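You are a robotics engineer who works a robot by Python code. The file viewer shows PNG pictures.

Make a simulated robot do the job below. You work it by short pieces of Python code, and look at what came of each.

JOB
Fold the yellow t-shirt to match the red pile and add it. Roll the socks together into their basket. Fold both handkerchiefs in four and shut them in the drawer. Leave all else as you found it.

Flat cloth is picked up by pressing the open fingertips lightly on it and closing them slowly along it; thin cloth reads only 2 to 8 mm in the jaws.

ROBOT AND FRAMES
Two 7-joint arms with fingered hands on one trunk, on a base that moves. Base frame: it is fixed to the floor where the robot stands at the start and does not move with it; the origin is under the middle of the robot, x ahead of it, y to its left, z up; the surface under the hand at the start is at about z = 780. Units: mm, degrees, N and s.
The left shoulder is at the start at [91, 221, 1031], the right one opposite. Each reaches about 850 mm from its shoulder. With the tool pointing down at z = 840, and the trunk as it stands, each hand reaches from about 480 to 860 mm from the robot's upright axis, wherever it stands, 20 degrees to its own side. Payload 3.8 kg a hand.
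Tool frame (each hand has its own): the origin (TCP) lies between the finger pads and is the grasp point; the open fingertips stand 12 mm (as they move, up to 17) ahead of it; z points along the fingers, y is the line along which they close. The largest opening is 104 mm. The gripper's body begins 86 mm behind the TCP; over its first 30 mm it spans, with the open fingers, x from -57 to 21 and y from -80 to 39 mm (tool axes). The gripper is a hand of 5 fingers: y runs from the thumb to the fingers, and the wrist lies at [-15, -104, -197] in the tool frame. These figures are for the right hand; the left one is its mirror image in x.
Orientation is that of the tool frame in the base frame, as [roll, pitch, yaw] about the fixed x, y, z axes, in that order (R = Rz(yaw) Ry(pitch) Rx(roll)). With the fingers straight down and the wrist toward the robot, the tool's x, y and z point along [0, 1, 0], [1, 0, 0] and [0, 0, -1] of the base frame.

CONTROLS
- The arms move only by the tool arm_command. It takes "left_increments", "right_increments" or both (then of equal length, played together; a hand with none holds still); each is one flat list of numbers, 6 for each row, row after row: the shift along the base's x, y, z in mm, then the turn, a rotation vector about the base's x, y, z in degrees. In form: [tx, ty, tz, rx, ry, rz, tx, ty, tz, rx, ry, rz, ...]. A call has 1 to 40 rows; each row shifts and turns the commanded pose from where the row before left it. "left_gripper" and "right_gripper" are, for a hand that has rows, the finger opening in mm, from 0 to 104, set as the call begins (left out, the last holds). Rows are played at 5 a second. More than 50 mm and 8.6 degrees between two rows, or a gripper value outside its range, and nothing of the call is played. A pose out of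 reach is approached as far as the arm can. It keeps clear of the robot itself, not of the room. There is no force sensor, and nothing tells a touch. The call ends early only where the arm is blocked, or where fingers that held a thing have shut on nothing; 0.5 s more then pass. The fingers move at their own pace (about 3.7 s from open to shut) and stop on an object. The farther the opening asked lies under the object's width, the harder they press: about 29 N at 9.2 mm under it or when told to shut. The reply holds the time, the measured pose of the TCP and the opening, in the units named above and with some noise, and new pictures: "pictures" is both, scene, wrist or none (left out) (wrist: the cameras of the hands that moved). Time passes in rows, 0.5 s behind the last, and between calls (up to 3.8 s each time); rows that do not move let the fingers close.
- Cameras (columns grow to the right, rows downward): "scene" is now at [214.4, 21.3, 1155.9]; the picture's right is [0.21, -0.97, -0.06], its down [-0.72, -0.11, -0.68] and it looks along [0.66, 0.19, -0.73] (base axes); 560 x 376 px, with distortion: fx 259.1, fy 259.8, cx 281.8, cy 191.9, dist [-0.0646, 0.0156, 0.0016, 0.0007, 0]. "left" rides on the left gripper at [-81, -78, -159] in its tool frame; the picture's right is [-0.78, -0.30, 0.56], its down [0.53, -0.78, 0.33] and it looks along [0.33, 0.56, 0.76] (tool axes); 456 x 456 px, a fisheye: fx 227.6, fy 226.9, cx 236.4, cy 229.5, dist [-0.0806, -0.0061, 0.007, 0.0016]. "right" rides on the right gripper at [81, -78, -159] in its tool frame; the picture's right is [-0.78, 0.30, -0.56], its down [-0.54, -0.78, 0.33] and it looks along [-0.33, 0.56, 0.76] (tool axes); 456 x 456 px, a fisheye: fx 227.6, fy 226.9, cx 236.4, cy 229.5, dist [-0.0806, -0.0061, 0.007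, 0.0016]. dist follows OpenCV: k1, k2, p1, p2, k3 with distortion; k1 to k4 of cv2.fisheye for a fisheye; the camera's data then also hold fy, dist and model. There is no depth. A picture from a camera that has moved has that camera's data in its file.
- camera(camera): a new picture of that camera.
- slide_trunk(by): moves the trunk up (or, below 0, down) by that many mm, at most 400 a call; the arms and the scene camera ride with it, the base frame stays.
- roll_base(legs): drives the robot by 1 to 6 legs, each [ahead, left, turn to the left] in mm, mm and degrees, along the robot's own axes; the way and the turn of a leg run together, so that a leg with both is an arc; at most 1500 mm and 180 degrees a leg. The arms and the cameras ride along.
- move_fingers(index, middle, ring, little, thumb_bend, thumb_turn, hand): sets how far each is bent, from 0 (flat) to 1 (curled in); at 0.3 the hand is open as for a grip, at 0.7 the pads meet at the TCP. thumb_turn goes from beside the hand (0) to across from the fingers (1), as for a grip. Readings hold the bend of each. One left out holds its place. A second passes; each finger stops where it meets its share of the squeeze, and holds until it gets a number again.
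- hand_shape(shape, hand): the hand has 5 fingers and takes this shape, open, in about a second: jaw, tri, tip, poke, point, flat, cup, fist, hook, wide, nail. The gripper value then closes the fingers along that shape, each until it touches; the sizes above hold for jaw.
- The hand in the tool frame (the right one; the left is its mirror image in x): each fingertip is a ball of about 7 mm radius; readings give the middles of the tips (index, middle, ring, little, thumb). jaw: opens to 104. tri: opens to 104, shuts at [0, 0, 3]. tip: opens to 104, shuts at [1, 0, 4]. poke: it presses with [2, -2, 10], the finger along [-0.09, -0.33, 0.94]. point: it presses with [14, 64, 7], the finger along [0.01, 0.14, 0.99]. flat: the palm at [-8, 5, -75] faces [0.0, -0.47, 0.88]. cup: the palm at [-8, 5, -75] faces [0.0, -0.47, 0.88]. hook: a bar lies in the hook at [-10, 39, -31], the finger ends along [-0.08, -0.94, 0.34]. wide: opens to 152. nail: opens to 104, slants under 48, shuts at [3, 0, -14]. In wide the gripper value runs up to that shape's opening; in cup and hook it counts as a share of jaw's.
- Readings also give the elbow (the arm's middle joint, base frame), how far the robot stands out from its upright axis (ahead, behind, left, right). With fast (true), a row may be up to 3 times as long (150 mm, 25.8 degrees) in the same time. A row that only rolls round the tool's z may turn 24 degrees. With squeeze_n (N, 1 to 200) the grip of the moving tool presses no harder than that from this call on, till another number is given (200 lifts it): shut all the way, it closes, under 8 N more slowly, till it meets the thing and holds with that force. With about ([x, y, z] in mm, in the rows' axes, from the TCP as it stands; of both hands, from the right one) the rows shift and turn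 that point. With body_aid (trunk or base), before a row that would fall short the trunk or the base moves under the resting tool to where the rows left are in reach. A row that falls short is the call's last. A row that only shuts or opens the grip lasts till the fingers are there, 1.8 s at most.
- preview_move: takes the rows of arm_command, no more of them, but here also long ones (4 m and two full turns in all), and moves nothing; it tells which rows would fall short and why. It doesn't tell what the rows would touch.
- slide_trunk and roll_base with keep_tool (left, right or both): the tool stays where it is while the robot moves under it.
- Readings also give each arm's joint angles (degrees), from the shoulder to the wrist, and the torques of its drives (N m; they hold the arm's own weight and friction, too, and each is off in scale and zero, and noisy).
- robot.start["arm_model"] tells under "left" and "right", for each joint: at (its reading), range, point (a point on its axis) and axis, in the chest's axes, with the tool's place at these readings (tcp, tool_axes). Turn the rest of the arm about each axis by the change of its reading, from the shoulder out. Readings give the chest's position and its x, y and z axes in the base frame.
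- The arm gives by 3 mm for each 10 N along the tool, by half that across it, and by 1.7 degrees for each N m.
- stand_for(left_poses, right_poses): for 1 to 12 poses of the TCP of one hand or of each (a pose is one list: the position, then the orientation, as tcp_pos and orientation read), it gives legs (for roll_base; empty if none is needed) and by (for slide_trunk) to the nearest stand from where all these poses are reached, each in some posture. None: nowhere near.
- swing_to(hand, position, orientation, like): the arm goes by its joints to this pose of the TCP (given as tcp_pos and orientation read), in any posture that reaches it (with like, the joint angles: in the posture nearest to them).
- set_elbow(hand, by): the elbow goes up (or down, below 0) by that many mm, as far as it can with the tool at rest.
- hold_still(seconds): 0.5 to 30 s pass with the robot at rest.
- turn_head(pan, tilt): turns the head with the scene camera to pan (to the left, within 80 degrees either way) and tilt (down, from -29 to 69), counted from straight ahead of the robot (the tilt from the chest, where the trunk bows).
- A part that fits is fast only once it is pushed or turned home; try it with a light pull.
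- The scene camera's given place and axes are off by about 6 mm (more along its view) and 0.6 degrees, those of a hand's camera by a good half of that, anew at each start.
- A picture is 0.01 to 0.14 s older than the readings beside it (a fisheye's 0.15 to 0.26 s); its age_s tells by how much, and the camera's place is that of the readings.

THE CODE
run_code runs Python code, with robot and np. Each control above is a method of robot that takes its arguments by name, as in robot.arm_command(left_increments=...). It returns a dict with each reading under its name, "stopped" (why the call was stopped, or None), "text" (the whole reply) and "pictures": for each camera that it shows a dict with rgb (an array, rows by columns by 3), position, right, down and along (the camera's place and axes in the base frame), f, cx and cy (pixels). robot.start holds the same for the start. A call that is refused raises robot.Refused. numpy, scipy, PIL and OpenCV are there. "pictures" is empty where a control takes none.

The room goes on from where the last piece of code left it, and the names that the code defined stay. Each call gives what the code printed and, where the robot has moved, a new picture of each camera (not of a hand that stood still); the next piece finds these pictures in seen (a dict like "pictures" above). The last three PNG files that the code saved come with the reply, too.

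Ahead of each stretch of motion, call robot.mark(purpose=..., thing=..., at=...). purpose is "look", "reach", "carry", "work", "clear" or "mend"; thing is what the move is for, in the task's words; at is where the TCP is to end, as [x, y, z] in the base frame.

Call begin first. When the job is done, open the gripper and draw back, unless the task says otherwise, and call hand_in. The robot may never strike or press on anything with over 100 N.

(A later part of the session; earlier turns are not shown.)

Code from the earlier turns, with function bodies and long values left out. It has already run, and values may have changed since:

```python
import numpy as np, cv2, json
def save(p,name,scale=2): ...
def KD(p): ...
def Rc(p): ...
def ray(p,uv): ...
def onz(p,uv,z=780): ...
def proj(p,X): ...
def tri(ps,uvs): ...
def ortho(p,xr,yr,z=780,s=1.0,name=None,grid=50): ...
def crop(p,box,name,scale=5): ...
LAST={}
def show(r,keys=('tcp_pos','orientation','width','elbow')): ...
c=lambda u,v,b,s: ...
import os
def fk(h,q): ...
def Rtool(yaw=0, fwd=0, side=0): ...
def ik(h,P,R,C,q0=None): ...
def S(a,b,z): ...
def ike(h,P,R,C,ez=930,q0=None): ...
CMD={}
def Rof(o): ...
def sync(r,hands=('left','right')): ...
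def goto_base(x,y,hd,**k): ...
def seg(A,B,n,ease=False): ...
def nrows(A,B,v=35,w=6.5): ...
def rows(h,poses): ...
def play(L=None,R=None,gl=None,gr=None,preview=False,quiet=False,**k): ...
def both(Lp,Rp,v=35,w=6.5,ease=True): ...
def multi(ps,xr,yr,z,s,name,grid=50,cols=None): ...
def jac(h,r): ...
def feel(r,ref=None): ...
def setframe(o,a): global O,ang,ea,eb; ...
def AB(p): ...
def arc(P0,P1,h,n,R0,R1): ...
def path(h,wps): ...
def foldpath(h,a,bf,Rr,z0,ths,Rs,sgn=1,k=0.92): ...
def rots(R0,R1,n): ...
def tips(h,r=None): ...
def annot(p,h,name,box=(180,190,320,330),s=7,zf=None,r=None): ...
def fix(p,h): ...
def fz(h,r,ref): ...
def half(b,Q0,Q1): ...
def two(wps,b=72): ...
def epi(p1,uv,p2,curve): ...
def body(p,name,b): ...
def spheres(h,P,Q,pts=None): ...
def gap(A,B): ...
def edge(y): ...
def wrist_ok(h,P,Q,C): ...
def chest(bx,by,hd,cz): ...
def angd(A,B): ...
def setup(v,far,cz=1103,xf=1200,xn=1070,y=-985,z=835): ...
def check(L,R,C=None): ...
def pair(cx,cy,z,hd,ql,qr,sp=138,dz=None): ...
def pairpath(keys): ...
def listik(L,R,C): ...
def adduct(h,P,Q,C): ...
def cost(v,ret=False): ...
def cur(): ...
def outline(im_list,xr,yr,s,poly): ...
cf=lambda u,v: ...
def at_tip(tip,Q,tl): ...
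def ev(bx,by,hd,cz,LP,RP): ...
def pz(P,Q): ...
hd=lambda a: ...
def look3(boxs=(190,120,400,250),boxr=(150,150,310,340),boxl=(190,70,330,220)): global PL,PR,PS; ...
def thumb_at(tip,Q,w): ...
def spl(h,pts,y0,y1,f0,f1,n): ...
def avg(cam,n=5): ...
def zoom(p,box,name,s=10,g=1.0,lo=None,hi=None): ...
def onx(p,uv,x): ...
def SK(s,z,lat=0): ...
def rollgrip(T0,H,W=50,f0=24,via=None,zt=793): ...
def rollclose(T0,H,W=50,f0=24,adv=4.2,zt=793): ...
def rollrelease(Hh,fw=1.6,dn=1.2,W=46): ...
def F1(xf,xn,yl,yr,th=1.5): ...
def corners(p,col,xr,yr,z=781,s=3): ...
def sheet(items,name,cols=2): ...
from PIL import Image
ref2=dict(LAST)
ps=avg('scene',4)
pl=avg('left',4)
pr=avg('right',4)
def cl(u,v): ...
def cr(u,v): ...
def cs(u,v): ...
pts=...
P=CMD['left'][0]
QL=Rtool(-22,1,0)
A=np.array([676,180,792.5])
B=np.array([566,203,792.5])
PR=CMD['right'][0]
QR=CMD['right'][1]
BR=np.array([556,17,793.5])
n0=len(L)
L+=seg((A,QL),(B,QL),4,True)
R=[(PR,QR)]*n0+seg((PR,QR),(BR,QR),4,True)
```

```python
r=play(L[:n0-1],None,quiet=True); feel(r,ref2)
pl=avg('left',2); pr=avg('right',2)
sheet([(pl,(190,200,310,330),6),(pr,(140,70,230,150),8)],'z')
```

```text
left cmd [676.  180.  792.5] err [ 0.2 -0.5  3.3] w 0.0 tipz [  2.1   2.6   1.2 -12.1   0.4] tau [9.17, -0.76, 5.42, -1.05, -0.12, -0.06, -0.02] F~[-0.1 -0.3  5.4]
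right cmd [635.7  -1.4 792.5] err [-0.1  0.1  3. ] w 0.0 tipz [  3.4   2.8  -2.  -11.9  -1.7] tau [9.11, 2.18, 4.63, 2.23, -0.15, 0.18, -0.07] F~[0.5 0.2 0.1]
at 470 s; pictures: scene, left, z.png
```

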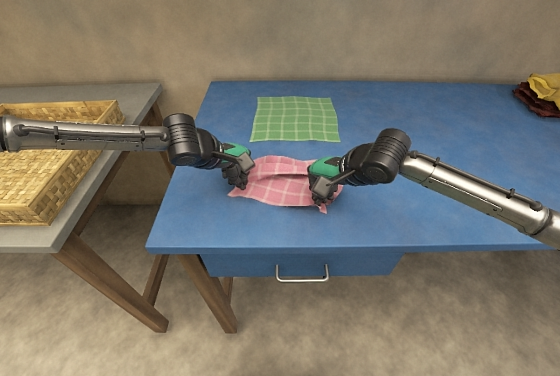

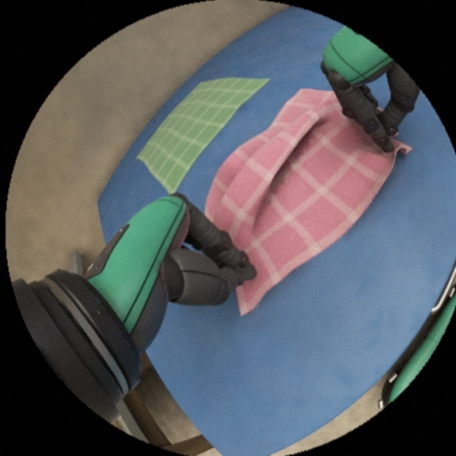

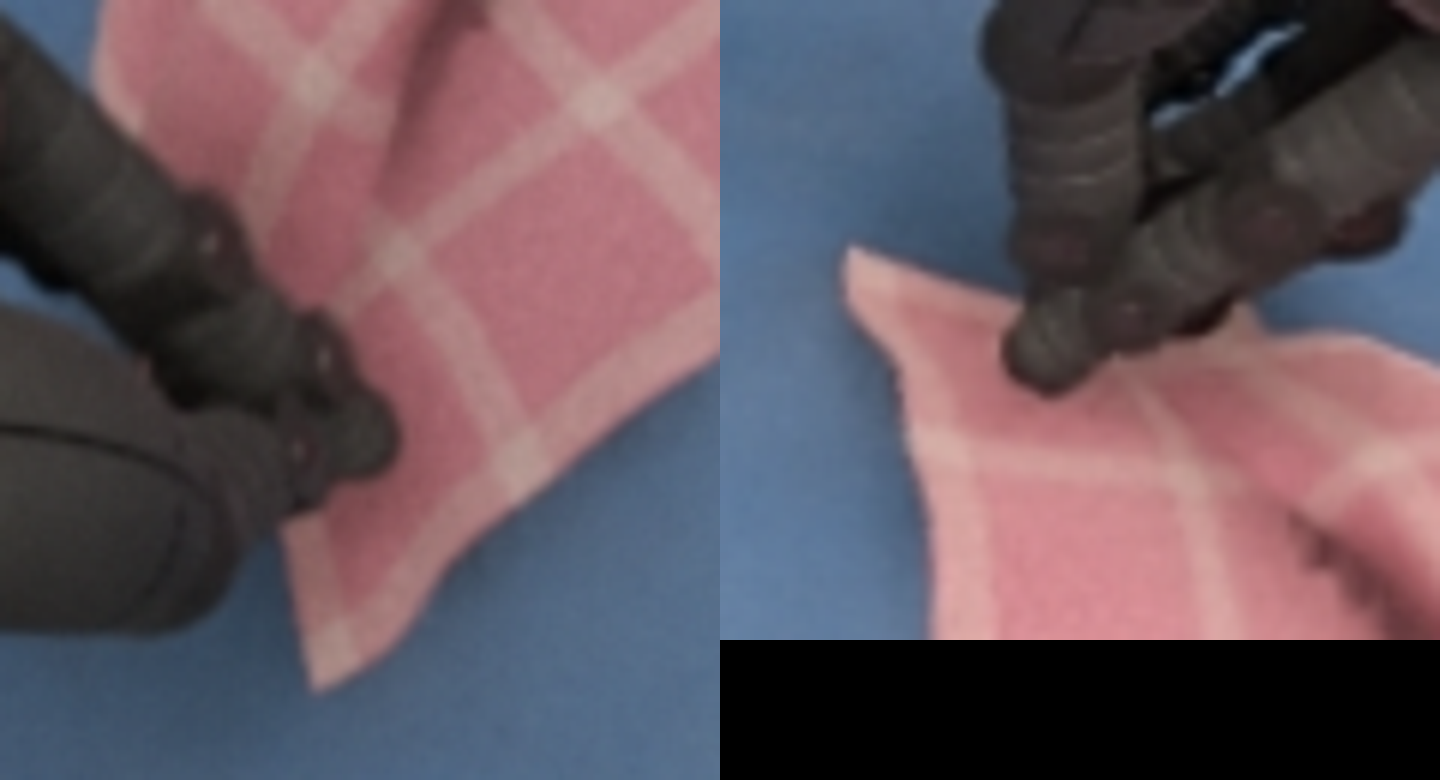

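```python
r=play(L[n0:],R[n0:],quiet=True); feel(r,ref2)
ps=avg('scene',3); pl=avg('left',3); pr=avg('right',3)
sheet([(pl,(150,60,456,340),3),(pr,(110,70,360,330),3)],'z')
sheet([(ps,(200,140,360,250),7)],'z2',cols=1)
```

```text
left cmd [566.  203.  792.5] err [ 0.9 -0.1  3.6] w 0.0 tipz [  2.2   5.3   0.2 -12.1   0.2] tau [6.34, -1.89, 4.16, 0.17, 0.11, -0.03, 0.0] F~[ 0.2  1.9 11.4]
right cmd [556.   17.  793.5] err [ 0.  -0.1  2. ] w 0.0 tipz [  3.4   3.6  -2.  -11.9  -1.1] tau [8.39, 2.18, 4.87, 3.16, -0.23, 0.24, -0.02] F~[ 1.   0.2 -0.3]
at 478 s; pictures: scene, right, left, z.png, z2.png
```

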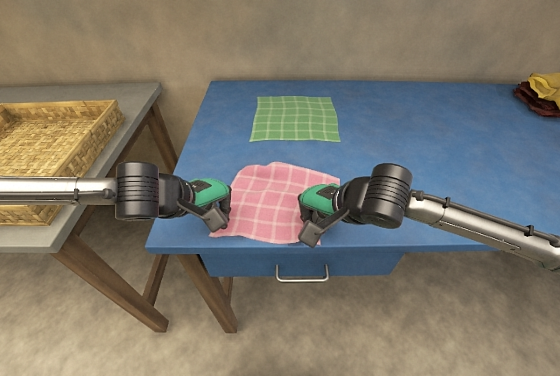

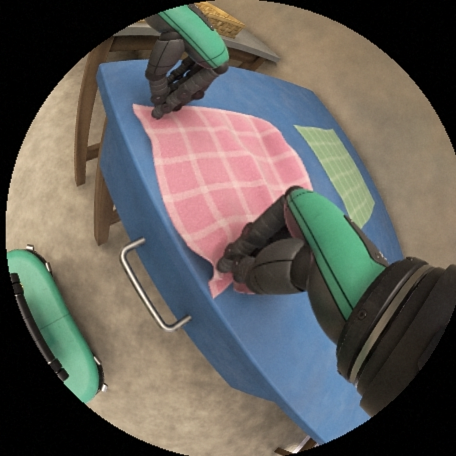

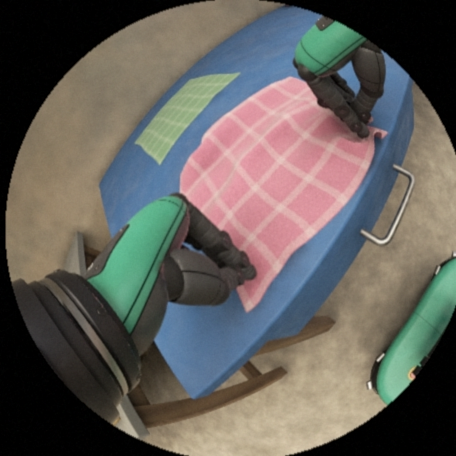

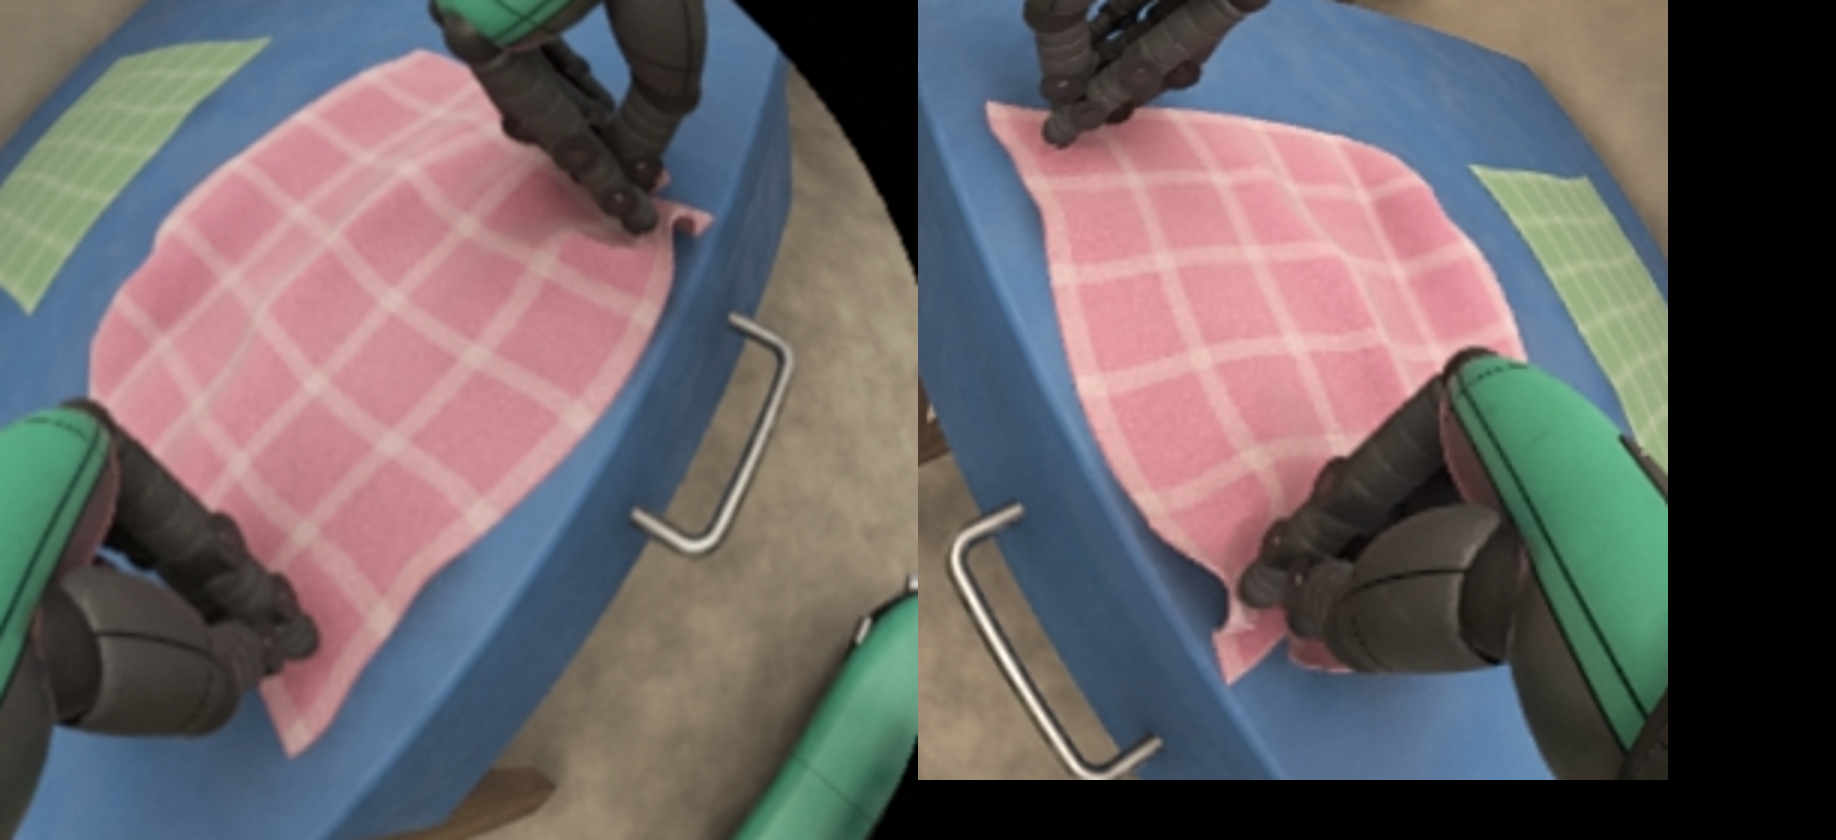

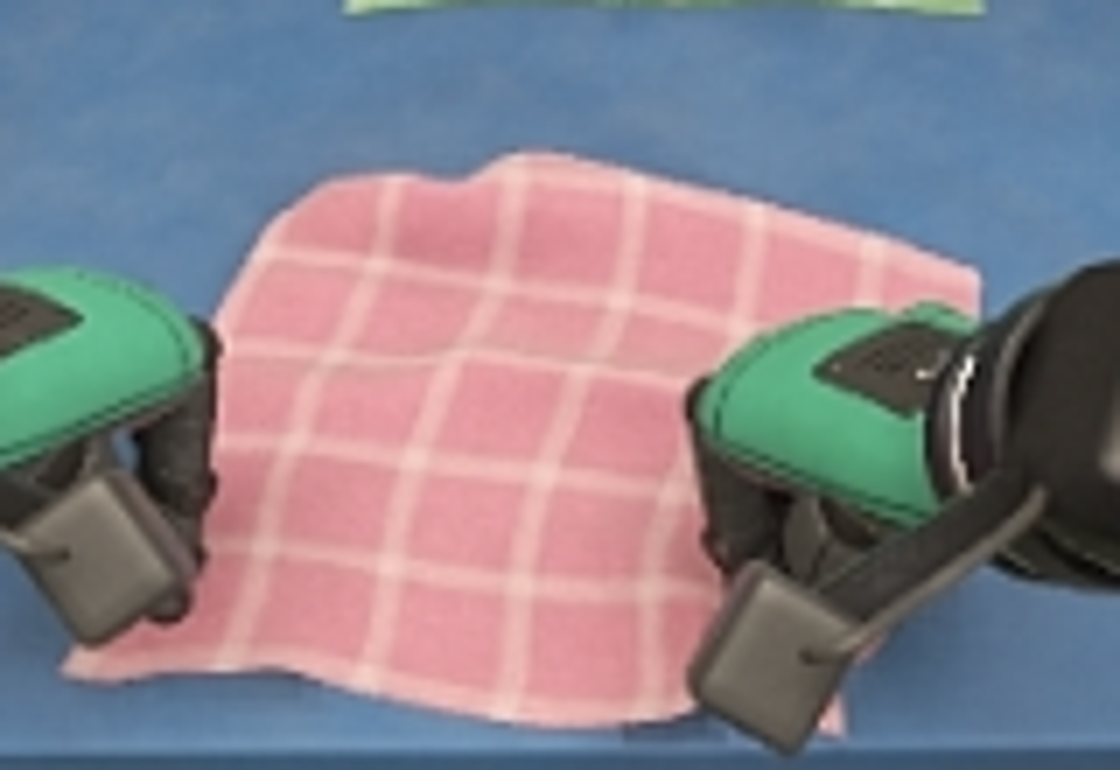

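```python
def cl(u,v): return (150+u/3-.5,60+v/3-.5)
def cr(u,v): return (110+(u-918)/3-.5,70+v/3-.5)
def cs(u,v): return (200+u/7-.5,140+v/7-.5)
pts={'a45':([pl,pr,ps],[cl(305,533),cr(1136,183),cs(265,548)]),'a88':([pl,pr,ps],[cl(238,463),cr(1215,183),cs(292,443)]),'a132':([pl,pr,ps],[cl(198,408),cr(1288,183),cs(325,358)]),'a177':([pl,pr,ps],[cl(162,343),cr(1362,197),cs(375,265)]),
'b88':([pl,pr,ps],[cl(315,385),cr(1255,253),cs(418,462)]),'b132':([pl,pr,ps],[cl(258,315),cr(1335,248),cs(452,355)]),'b177':([pl,pr,ps],[cl(232,280),cr(1395,270),cs(503,285)]),
'c88':([pl,pr,ps],[cl(395,300),cr(1297,343),cs(543,480)]),'c132':([pl,pr,ps],[cl(328,240),cr(1385,335),cs(582,370)]),'c177':([pl,ps],[cl(300,210),cs(620,305)]),'c218':([pl,ps],[cl(240,163),cs(637,185)]),
'd88':([pl,ps],[cl(468,230),cs(668,495)]),'d177':([pl,ps],[cl(365,157),cs(745,330)]),'d218':([pl,ps],[cl(310,115),cs(757,212)]),'e218':([pl,ps],[cl(385,78),cs(872,242)]),'FR':([pl,ps],[cl(420,50),cs(977,270)])}
for k,(a,b) in pts.items():
    X,e=tri(a,b); print(k,X.round(1),e)
multi([ps,pl,pr],(510,790),(-70,250),782,2.0,'m',cols=3)
```

```text
a45 [592.7 173.2 778.3] [2.8, 1.0, 2.9]
a88 [633.2 170.5 779.1] [4.1, 3.0, 2.3]
a132 [666.1 163.8 784.4] [3.2, 1.2, 2.5]
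a177 [705.3 151.3 789.5] [4.2, 2.0, 2.5]
b88 [628.6 130.9 779.4] [3.2, 1.3, 4.1]
b132 [661.1 121.8 792.6] [3.5, 2.4, 3.1]
b177 [703.5 110.  783.6] [3.9, 2.1, 4.7]
c88 [622.8  89.7 780.3] [2.3, 1.1, 3.3]
c132 [661.2  79.9 789.9] [3.3, 1.3, 4.0]
c177 [696.8  67.3 784.4] [3.5, 3.5]
c218 [730.1  62.3 806.9] [2.0, 2.0]
d88 [620.6  48.5 776.1] [1.4, 1.4]
d177 [694.7  24.6 777.5] [4.2, 4.2]
d218 [724.6  20.5 800.6] [1.3, 1.3]
e218 [713.5 -20.  794.8] [1.9, 1.9]
FR [714.2 -55.4 787.6] [2.0, 2.0]
at 478 s; pictures: m.png
```

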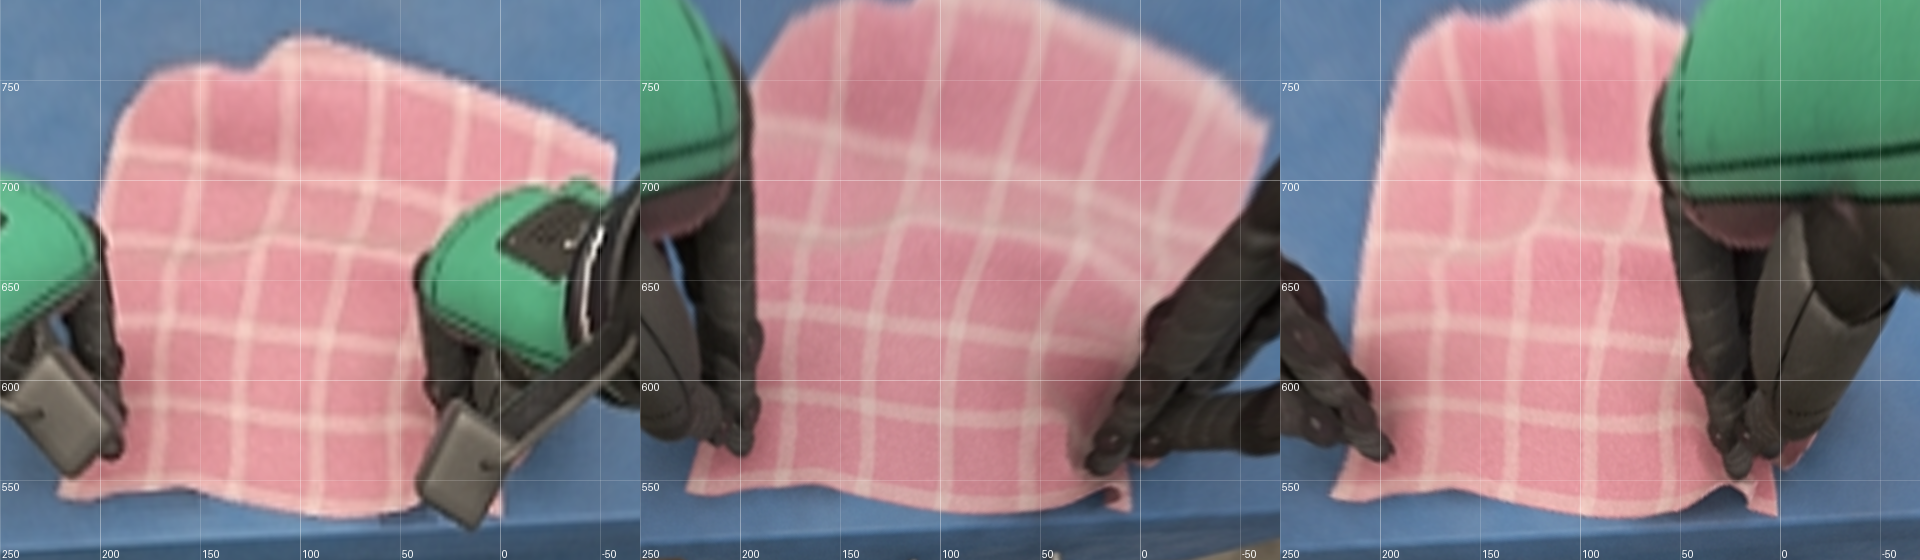

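```python
W=58
robot.mark(purpose='reach',thing='pink handkerchief',at=[667,174,825])
PR,QR=CMD['right']; PL,QL0=CMD['left']
R=path('right',[(PR+[0,0,4],QR,1),(PR+[0,0,7]-6*hd(35),QR,5),(PR+[0,0,40]-2*hd(35),Rtool(30,1,0),3)])
L=path('left',[(PL+[0,0,22],QL0,2)]); L+=seg(L[-1],(np.array([660,178,830.]),Rtool(-19,1.5,0)),7,True)
check(L,R)
r=play(L,R,gl=W,gr=W,quiet=True); print(r['right_fingertips'],r['right_width'])
pl=avg('left',2); pr=avg('right',2)
sheet([(pl,(150,60,456,400),3),(pr,(110,70,360,400),3)],'z')
```

```text
gaps [58, 59, 59, 60, 63, 69, 71, 73, 67] min elbow z [1126  974] ik err 0
[[6.1, 36.1, 4.3], [-11.0, 36.5, 3.4], [-26.6, 36.8, 1.1], [-42.0, 38.4, -11.7], [0.1, -37.0, 2.6]] 56.3
at 481 s; pictures: scene, right, left, z.png
```

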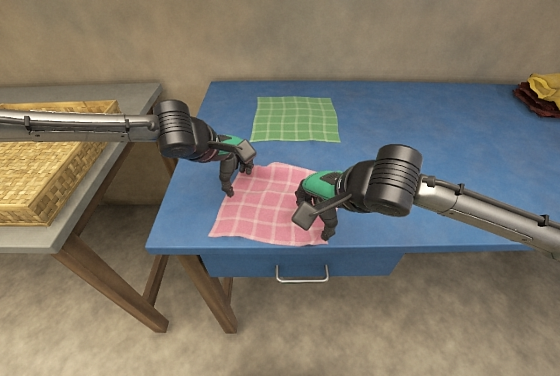

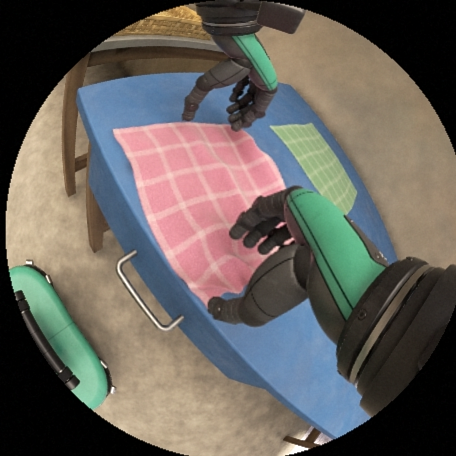

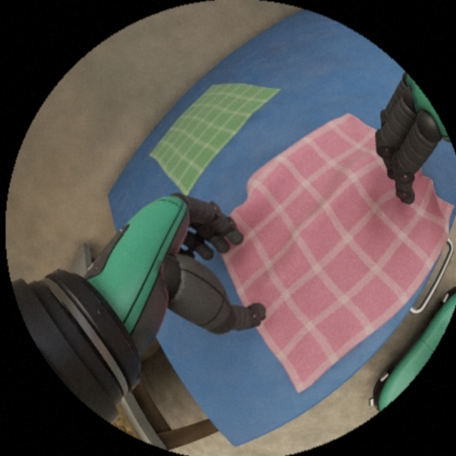

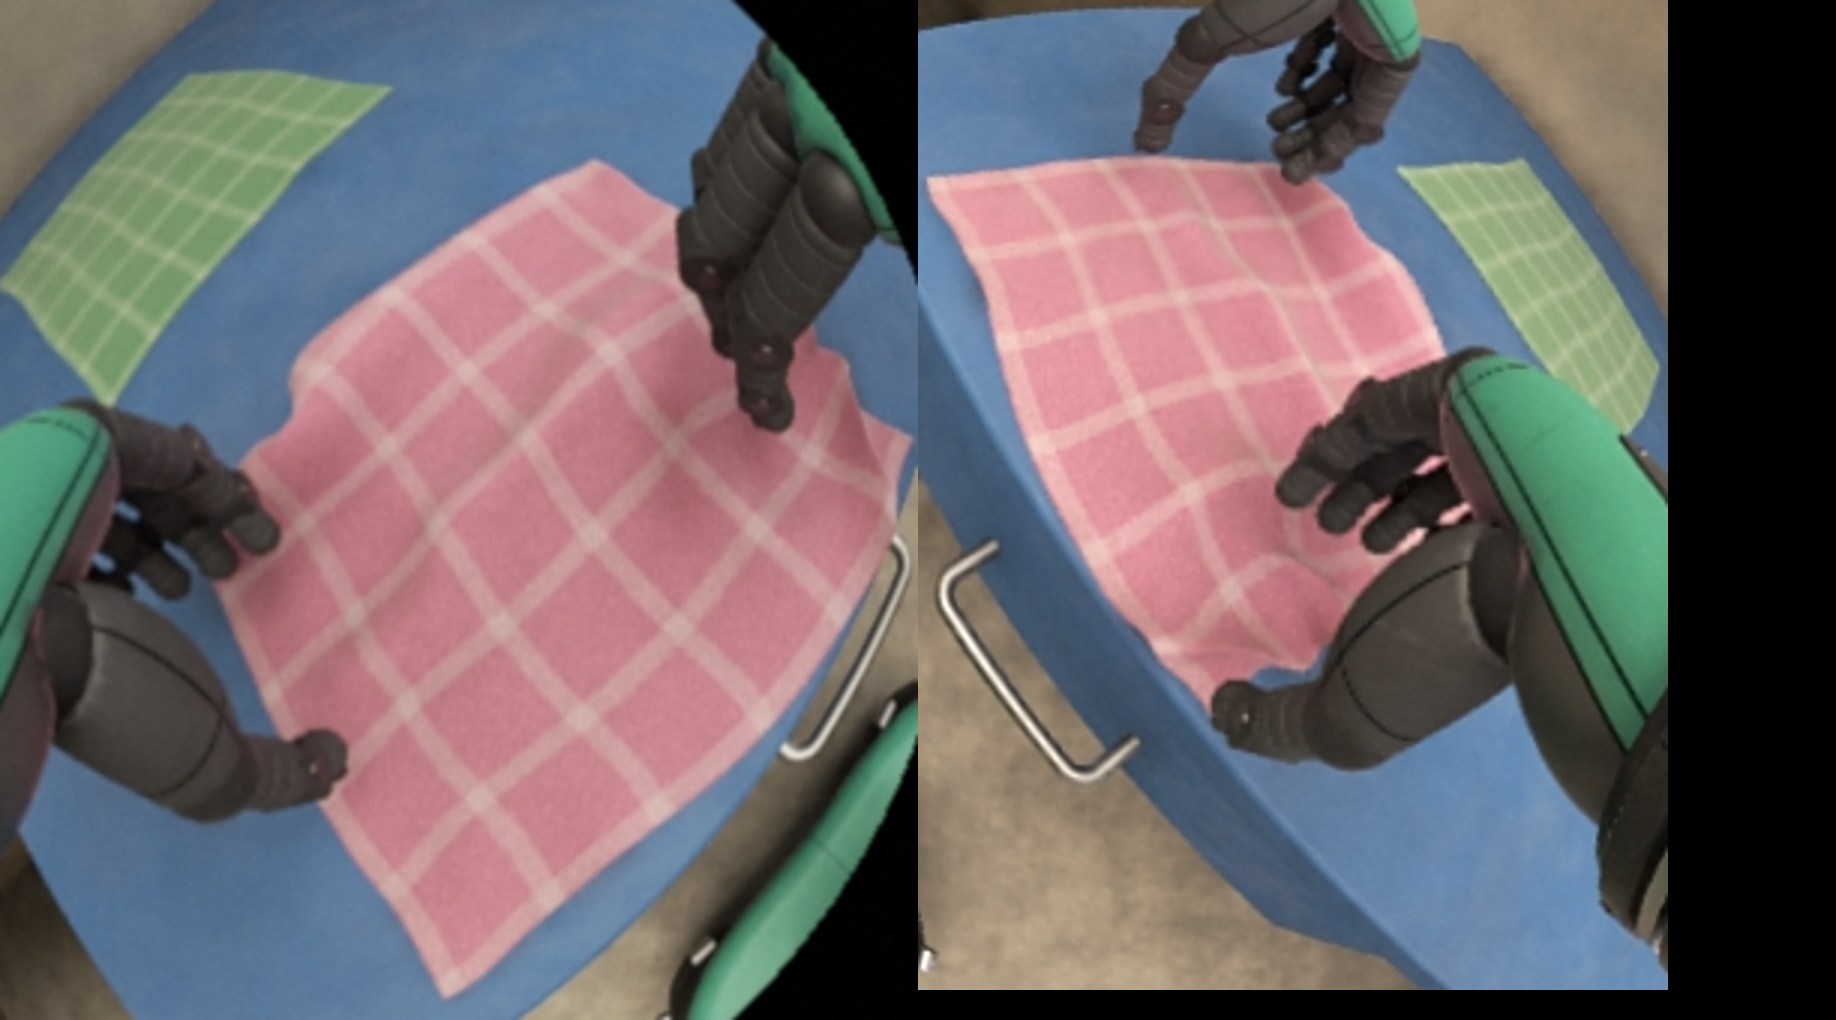

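```python
robot.mark(purpose='reach',thing='pink handkerchief',at=[648,-12,822])
R=seg(CMD['right'],(np.array([646,-12,824.]),Rtool(5,1,0)),5,True)
L=seg(CMD['left'],(np.array([665,176,822.]),Rtool(-17,1.5,0)),5,True)
check(L,R)
r=play(L,R,quiet=True)
ps=avg('scene',3); pl=avg('left',3); pr=avg('right',3)
annot(pl,'left','al',box=(190,170,350,350),s=5,zf=782); annot(pr,'right','ar',box=(130,170,290,350),s=5,zf=782)
a=Image.open('al.png'); b=Image.open('ar.png'); I=Image.new('RGB',(1600,900)); I.paste(a,(0,0)); I.paste(b,(800,0)); os.remove('al.png'); os.remove('ar.png'); I.save('a.png')
multi([ps,pl,pr],(510,790),(-70,250),782,2.0,'m',cols=3)
```

```text
gaps [61, 40, 19, 3, -3] min elbow z [1136  974] ik err 0
at 483 s; pictures: scene, right, left, a.png, m.png
```

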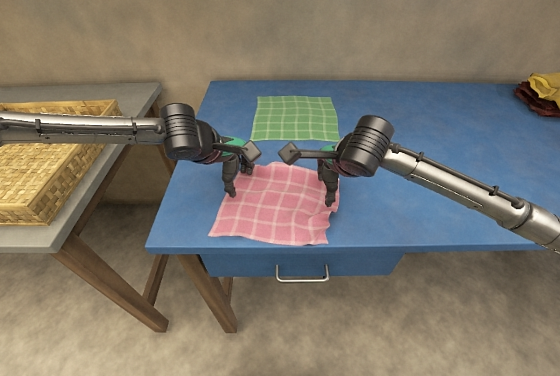

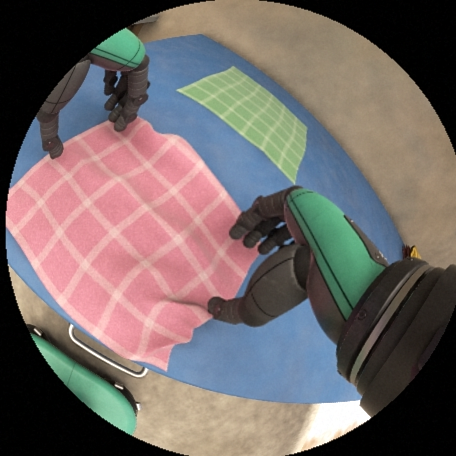

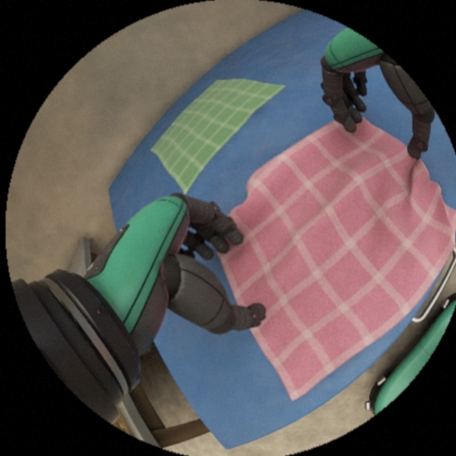

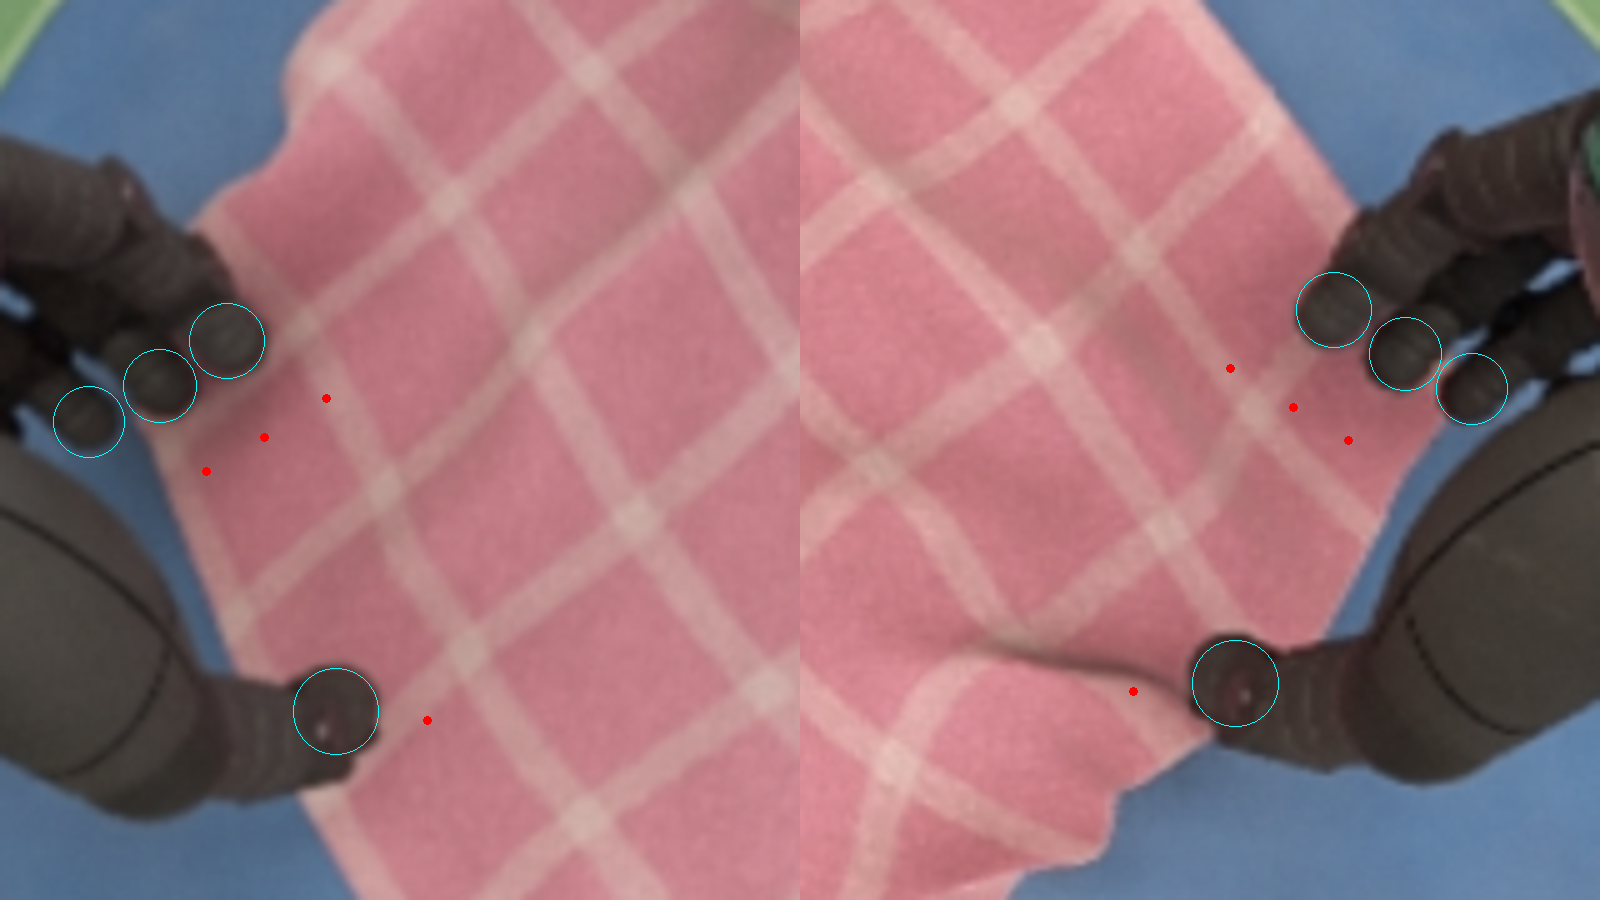

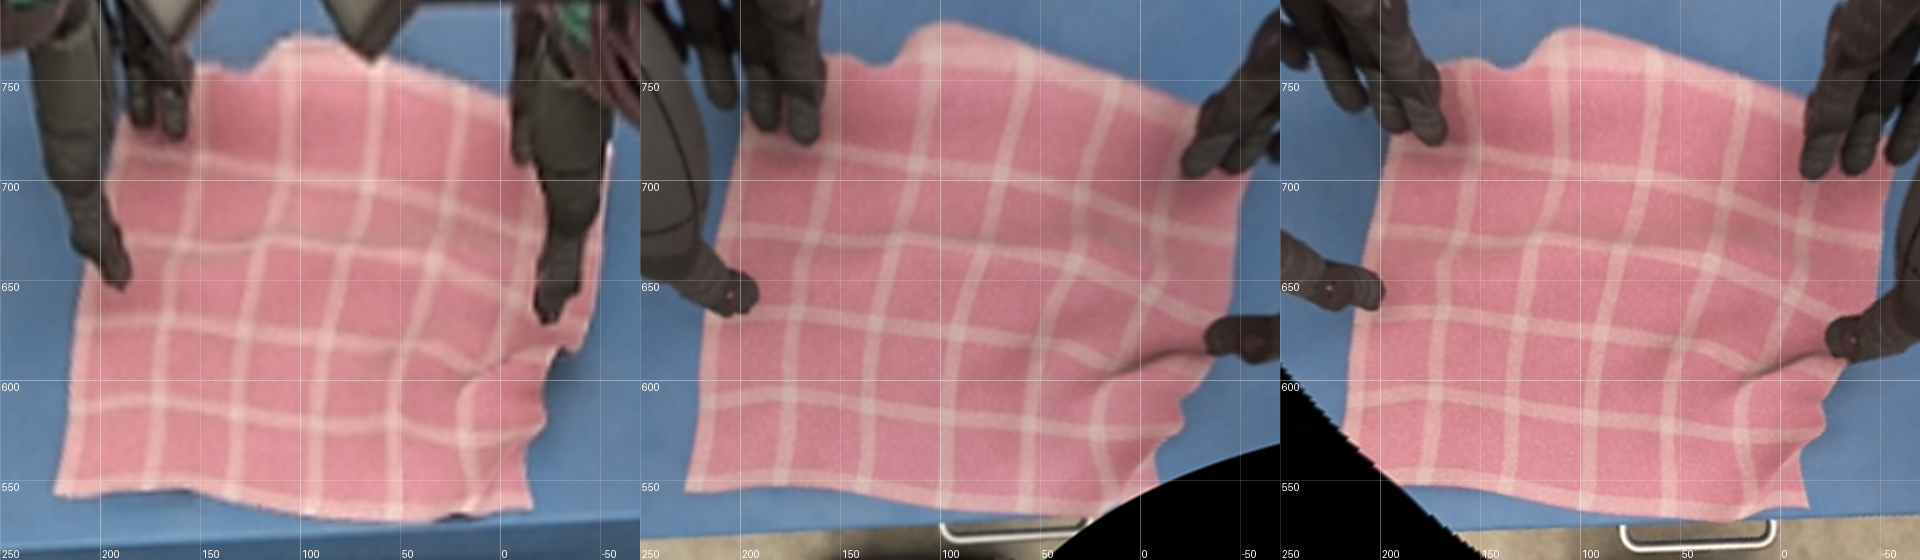

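```python
def a5l(u,v): return (190+u/5-.5,170+v/5-.5)
def a5r(u,v): return (130+(u-800)/5-.5,170+v/5-.5)
print('e132',tri([pr,pl],[a5r(1168,530),(389,160)]), 'd132',tri([pr,pl],[a5r(1040,350),(355,181)]))
W=46; QR=Rtool(-16,1,0); C0=np.array([635,-13,793.])
robot.mark(purpose='reach',thing='pink handkerchief',at=C0.tolist())
R=path('right',[(C0+13*hd(-16)+[0,0,24],Rtool(-8,1,0),2),(C0+12*hd(-16)+[0,0,11],QR,2)])
L=path('left',[((665,184,826),Rtool(-40,1.5,0),3)])
if check(L,R)>-4:
    r=play(L,R,gr=W,quiet=True)
    pl=avg('left',2); pr=avg('right',2)
    annot(pr,'right','ar',box=(130,170,300,350),s=5,zf=783)
    sheet([(pl,(270,80,420,220),6)],'z',cols=1)
```

```text
e132 (array([636.91947917,  -1.92120198, 794.15317886]), [0.1, 0.1]) d132 (array([663.09728837,  33.21060584, 774.09218242]), [1.0, 1.0])
gaps [8, 22, 38, 38] min elbow z [1127  959] ik err 0
at 484 s; pictures: scene, right, left, ar.png, z.png
```

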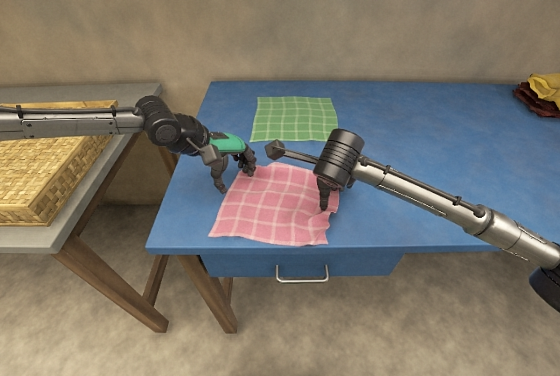

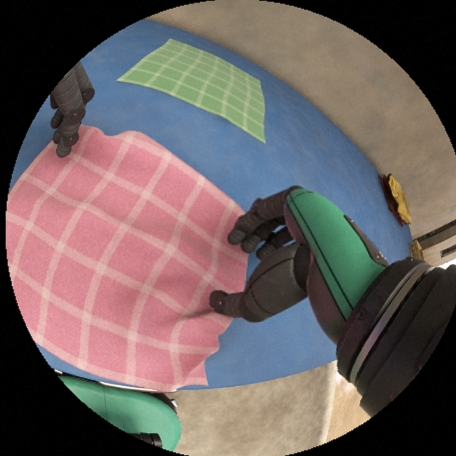

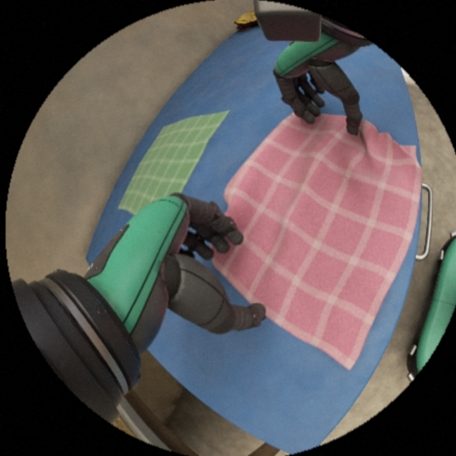

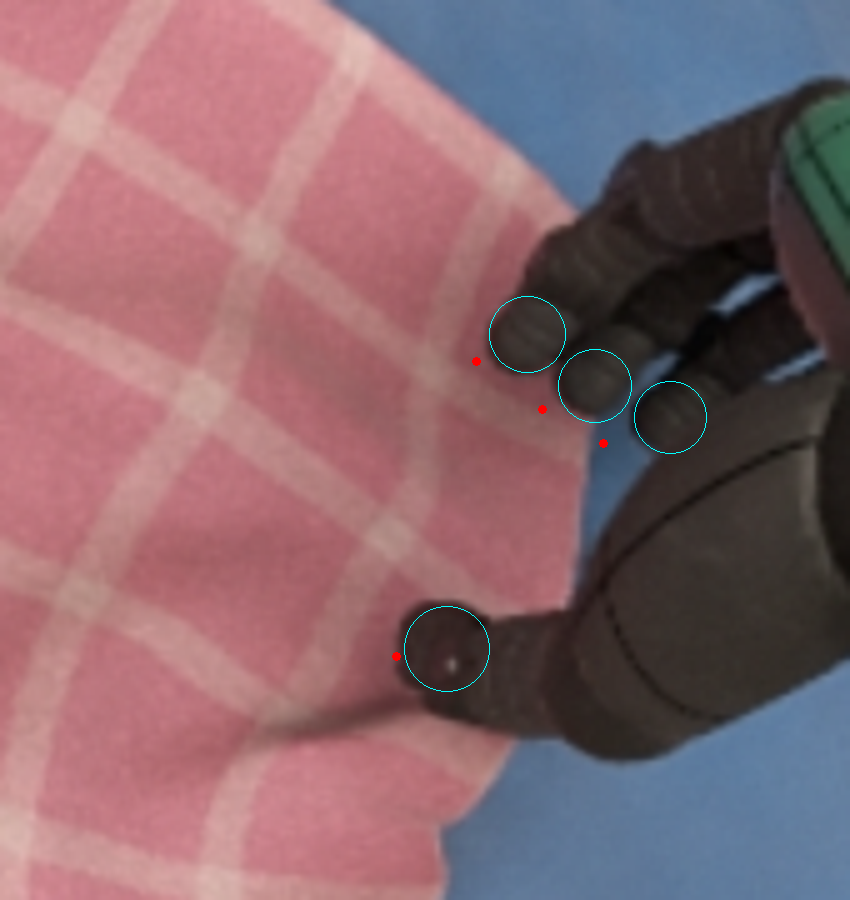

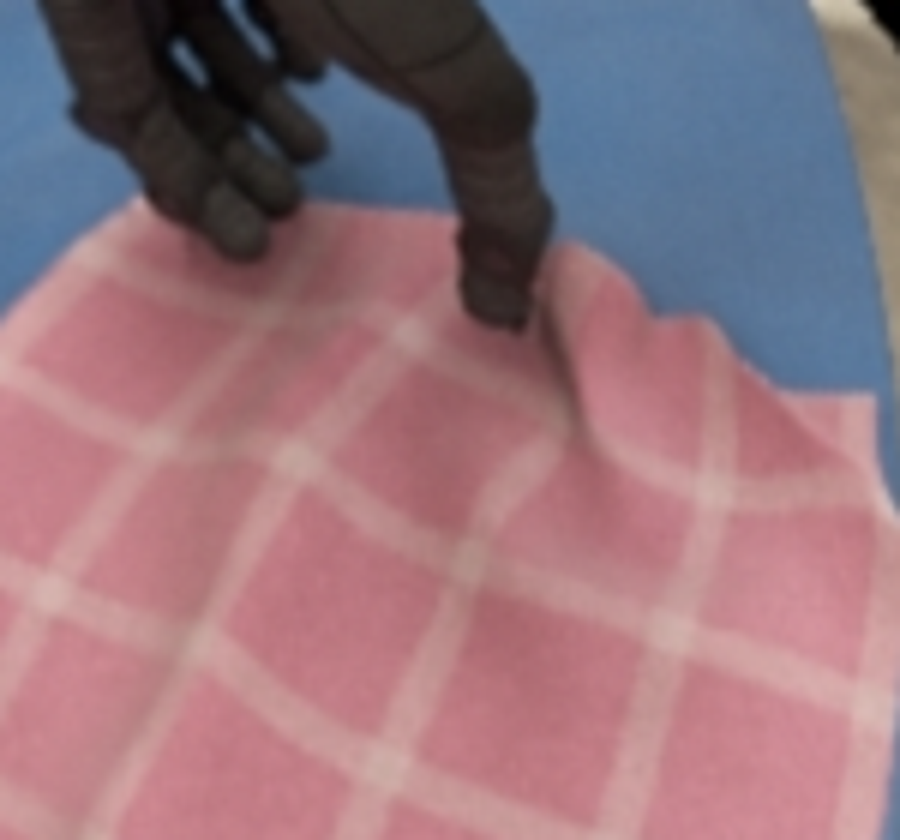

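```python
ref2=dict(LAST); C0=np.array([633.5,-10,793.5])
R=path('right',[(C0+5*hd(-16)+[0,0,5],QR,1),(C0,QR,2)])
r=play(None,R,quiet=True); feel(r,ref2)
pl=avg('left',2); pr=avg('right',2)
sheet([(pr,(150,190,300,340),6),(pl,(270,80,420,220),6)],'z')
```

```text
left cmd [665. 184. 826.] err [ 0.1  1.1 -0.4] w 57.4 tipz [  3.7   3.9   0.8 -11.9   3.6] tau [11.4, -1.47, 8.02, -1.46, -0.07, 0.62, 0.04] F~[-0.5  0.2  0.2]
right cmd [633.5 -10.  793.5] err [-0.1  0.4  2.4] w 45.5 tipz [  4.1   4.5   0.7 -12.4   2.6] tau [9.43, 1.74, 4.53, 2.93, -0.27, 0.1, -0.17] F~[-0.2 -0.4  5.6]
at 485 s; pictures: scene, right, z.png
```

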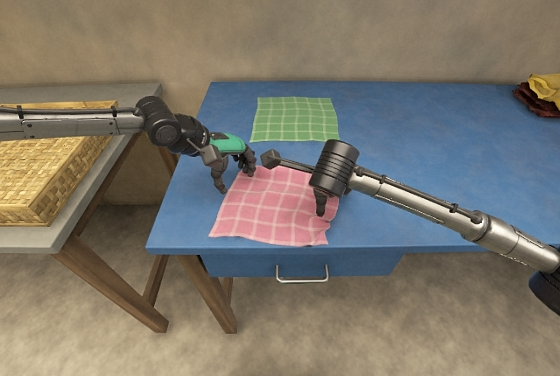

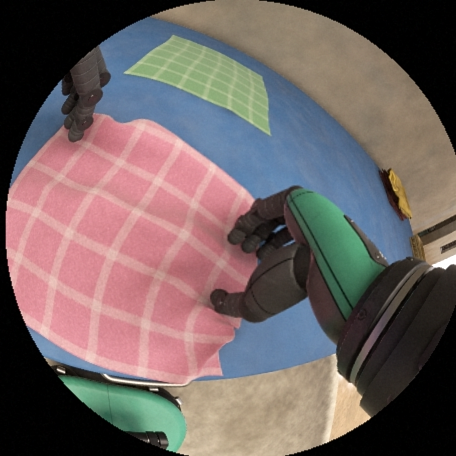

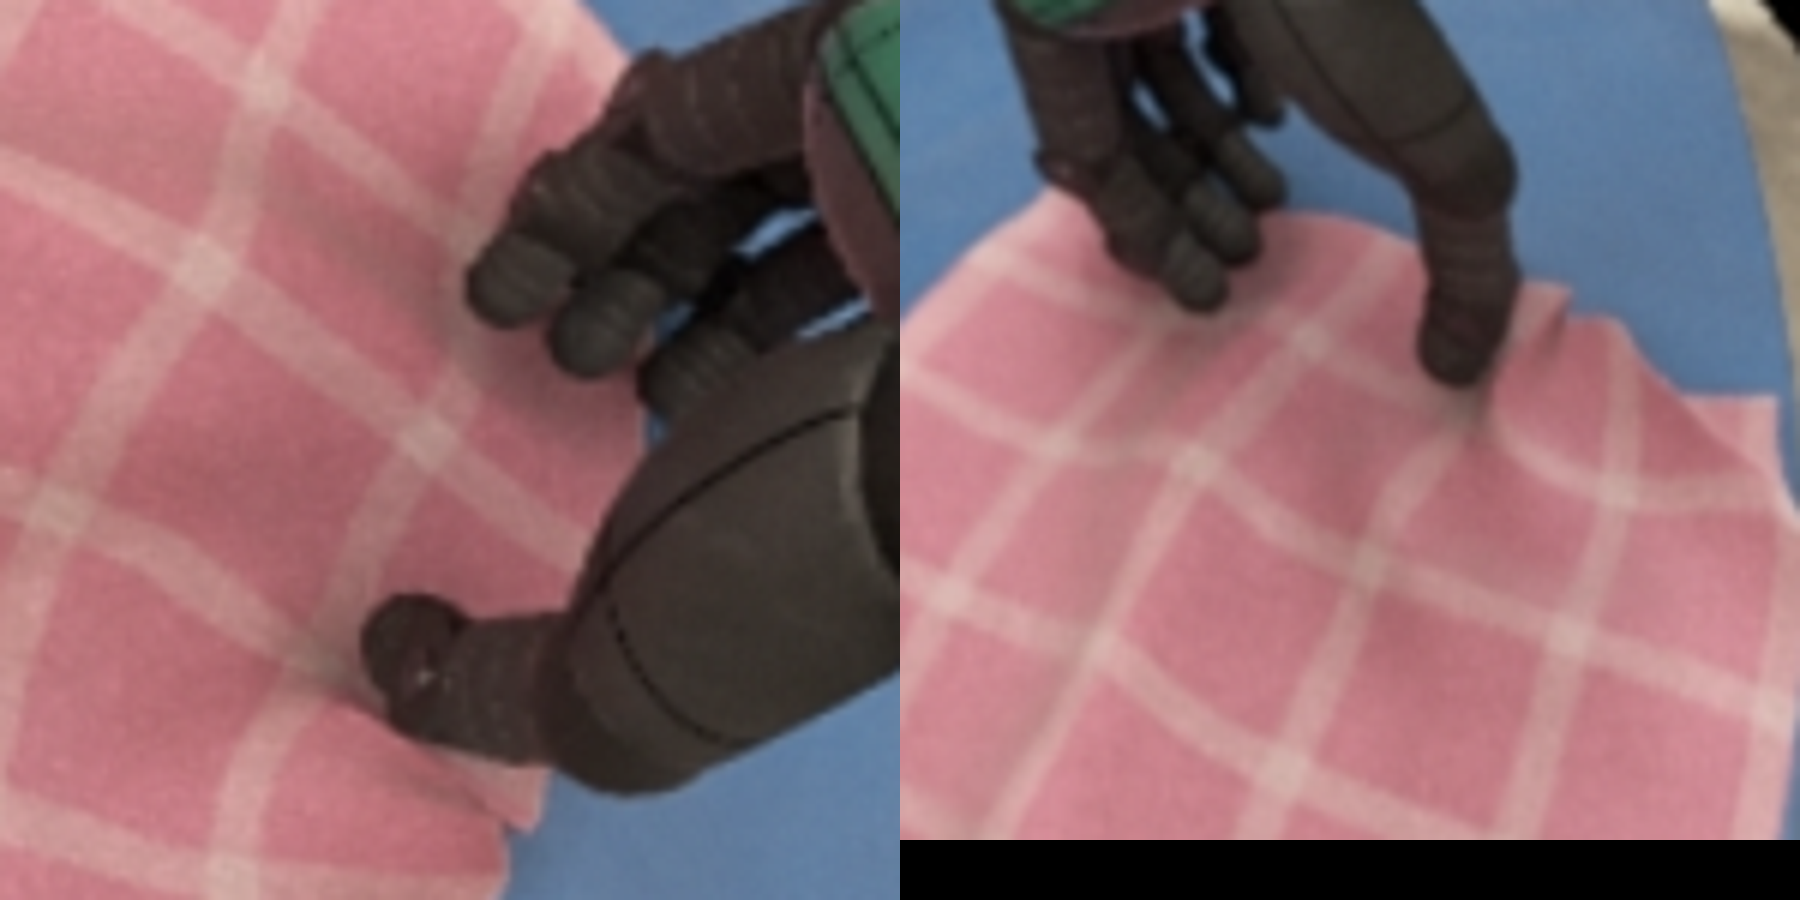

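```python
robot.mark(purpose='work',thing='pink handkerchief',at=C0.tolist())
R=[(C0+[0,0,0.15*i],QR) for i in range(10)]
r=play(None,R,gr=0,quiet=True,squeeze_n=12); feel(r,ref2); print(r['right_fingertips'])
pl=avg('left',2); pr=avg('right',2)
sheet([(pr,(150,190,300,340),6),(pl,(270,80,420,220),6)],'z')
```

```text
left cmd [665. 184. 826.] err [ 0.   1.1 -0.3] w 57.4 tipz [  3.7   3.9   0.8 -11.9   3.6] tau [11.17, -1.37, 7.86, -1.18, -0.11, 0.59, 0.04] F~[-0.3  0.2  0.5]
right cmd [633.5 -10.  794.8] err [-0.2  0.7  1.2] w 0.0 tipz [  4.3   4.2   0.6 -11.5   3. ] tau [10.69, 0.88, 5.06, 3.15, -0.38, -0.03, -0.07] F~[ 0.8 -0.4  2.9]
[[5.0, 3.4, 4.3], [-12.3, -2.3, 4.2], [-26.8, 0.2, 0.6], [-43.1, 0.9, -11.5], [-0.1, -2.7, 3.0]]
at 490 s; pictures: scene, right, z.png
```

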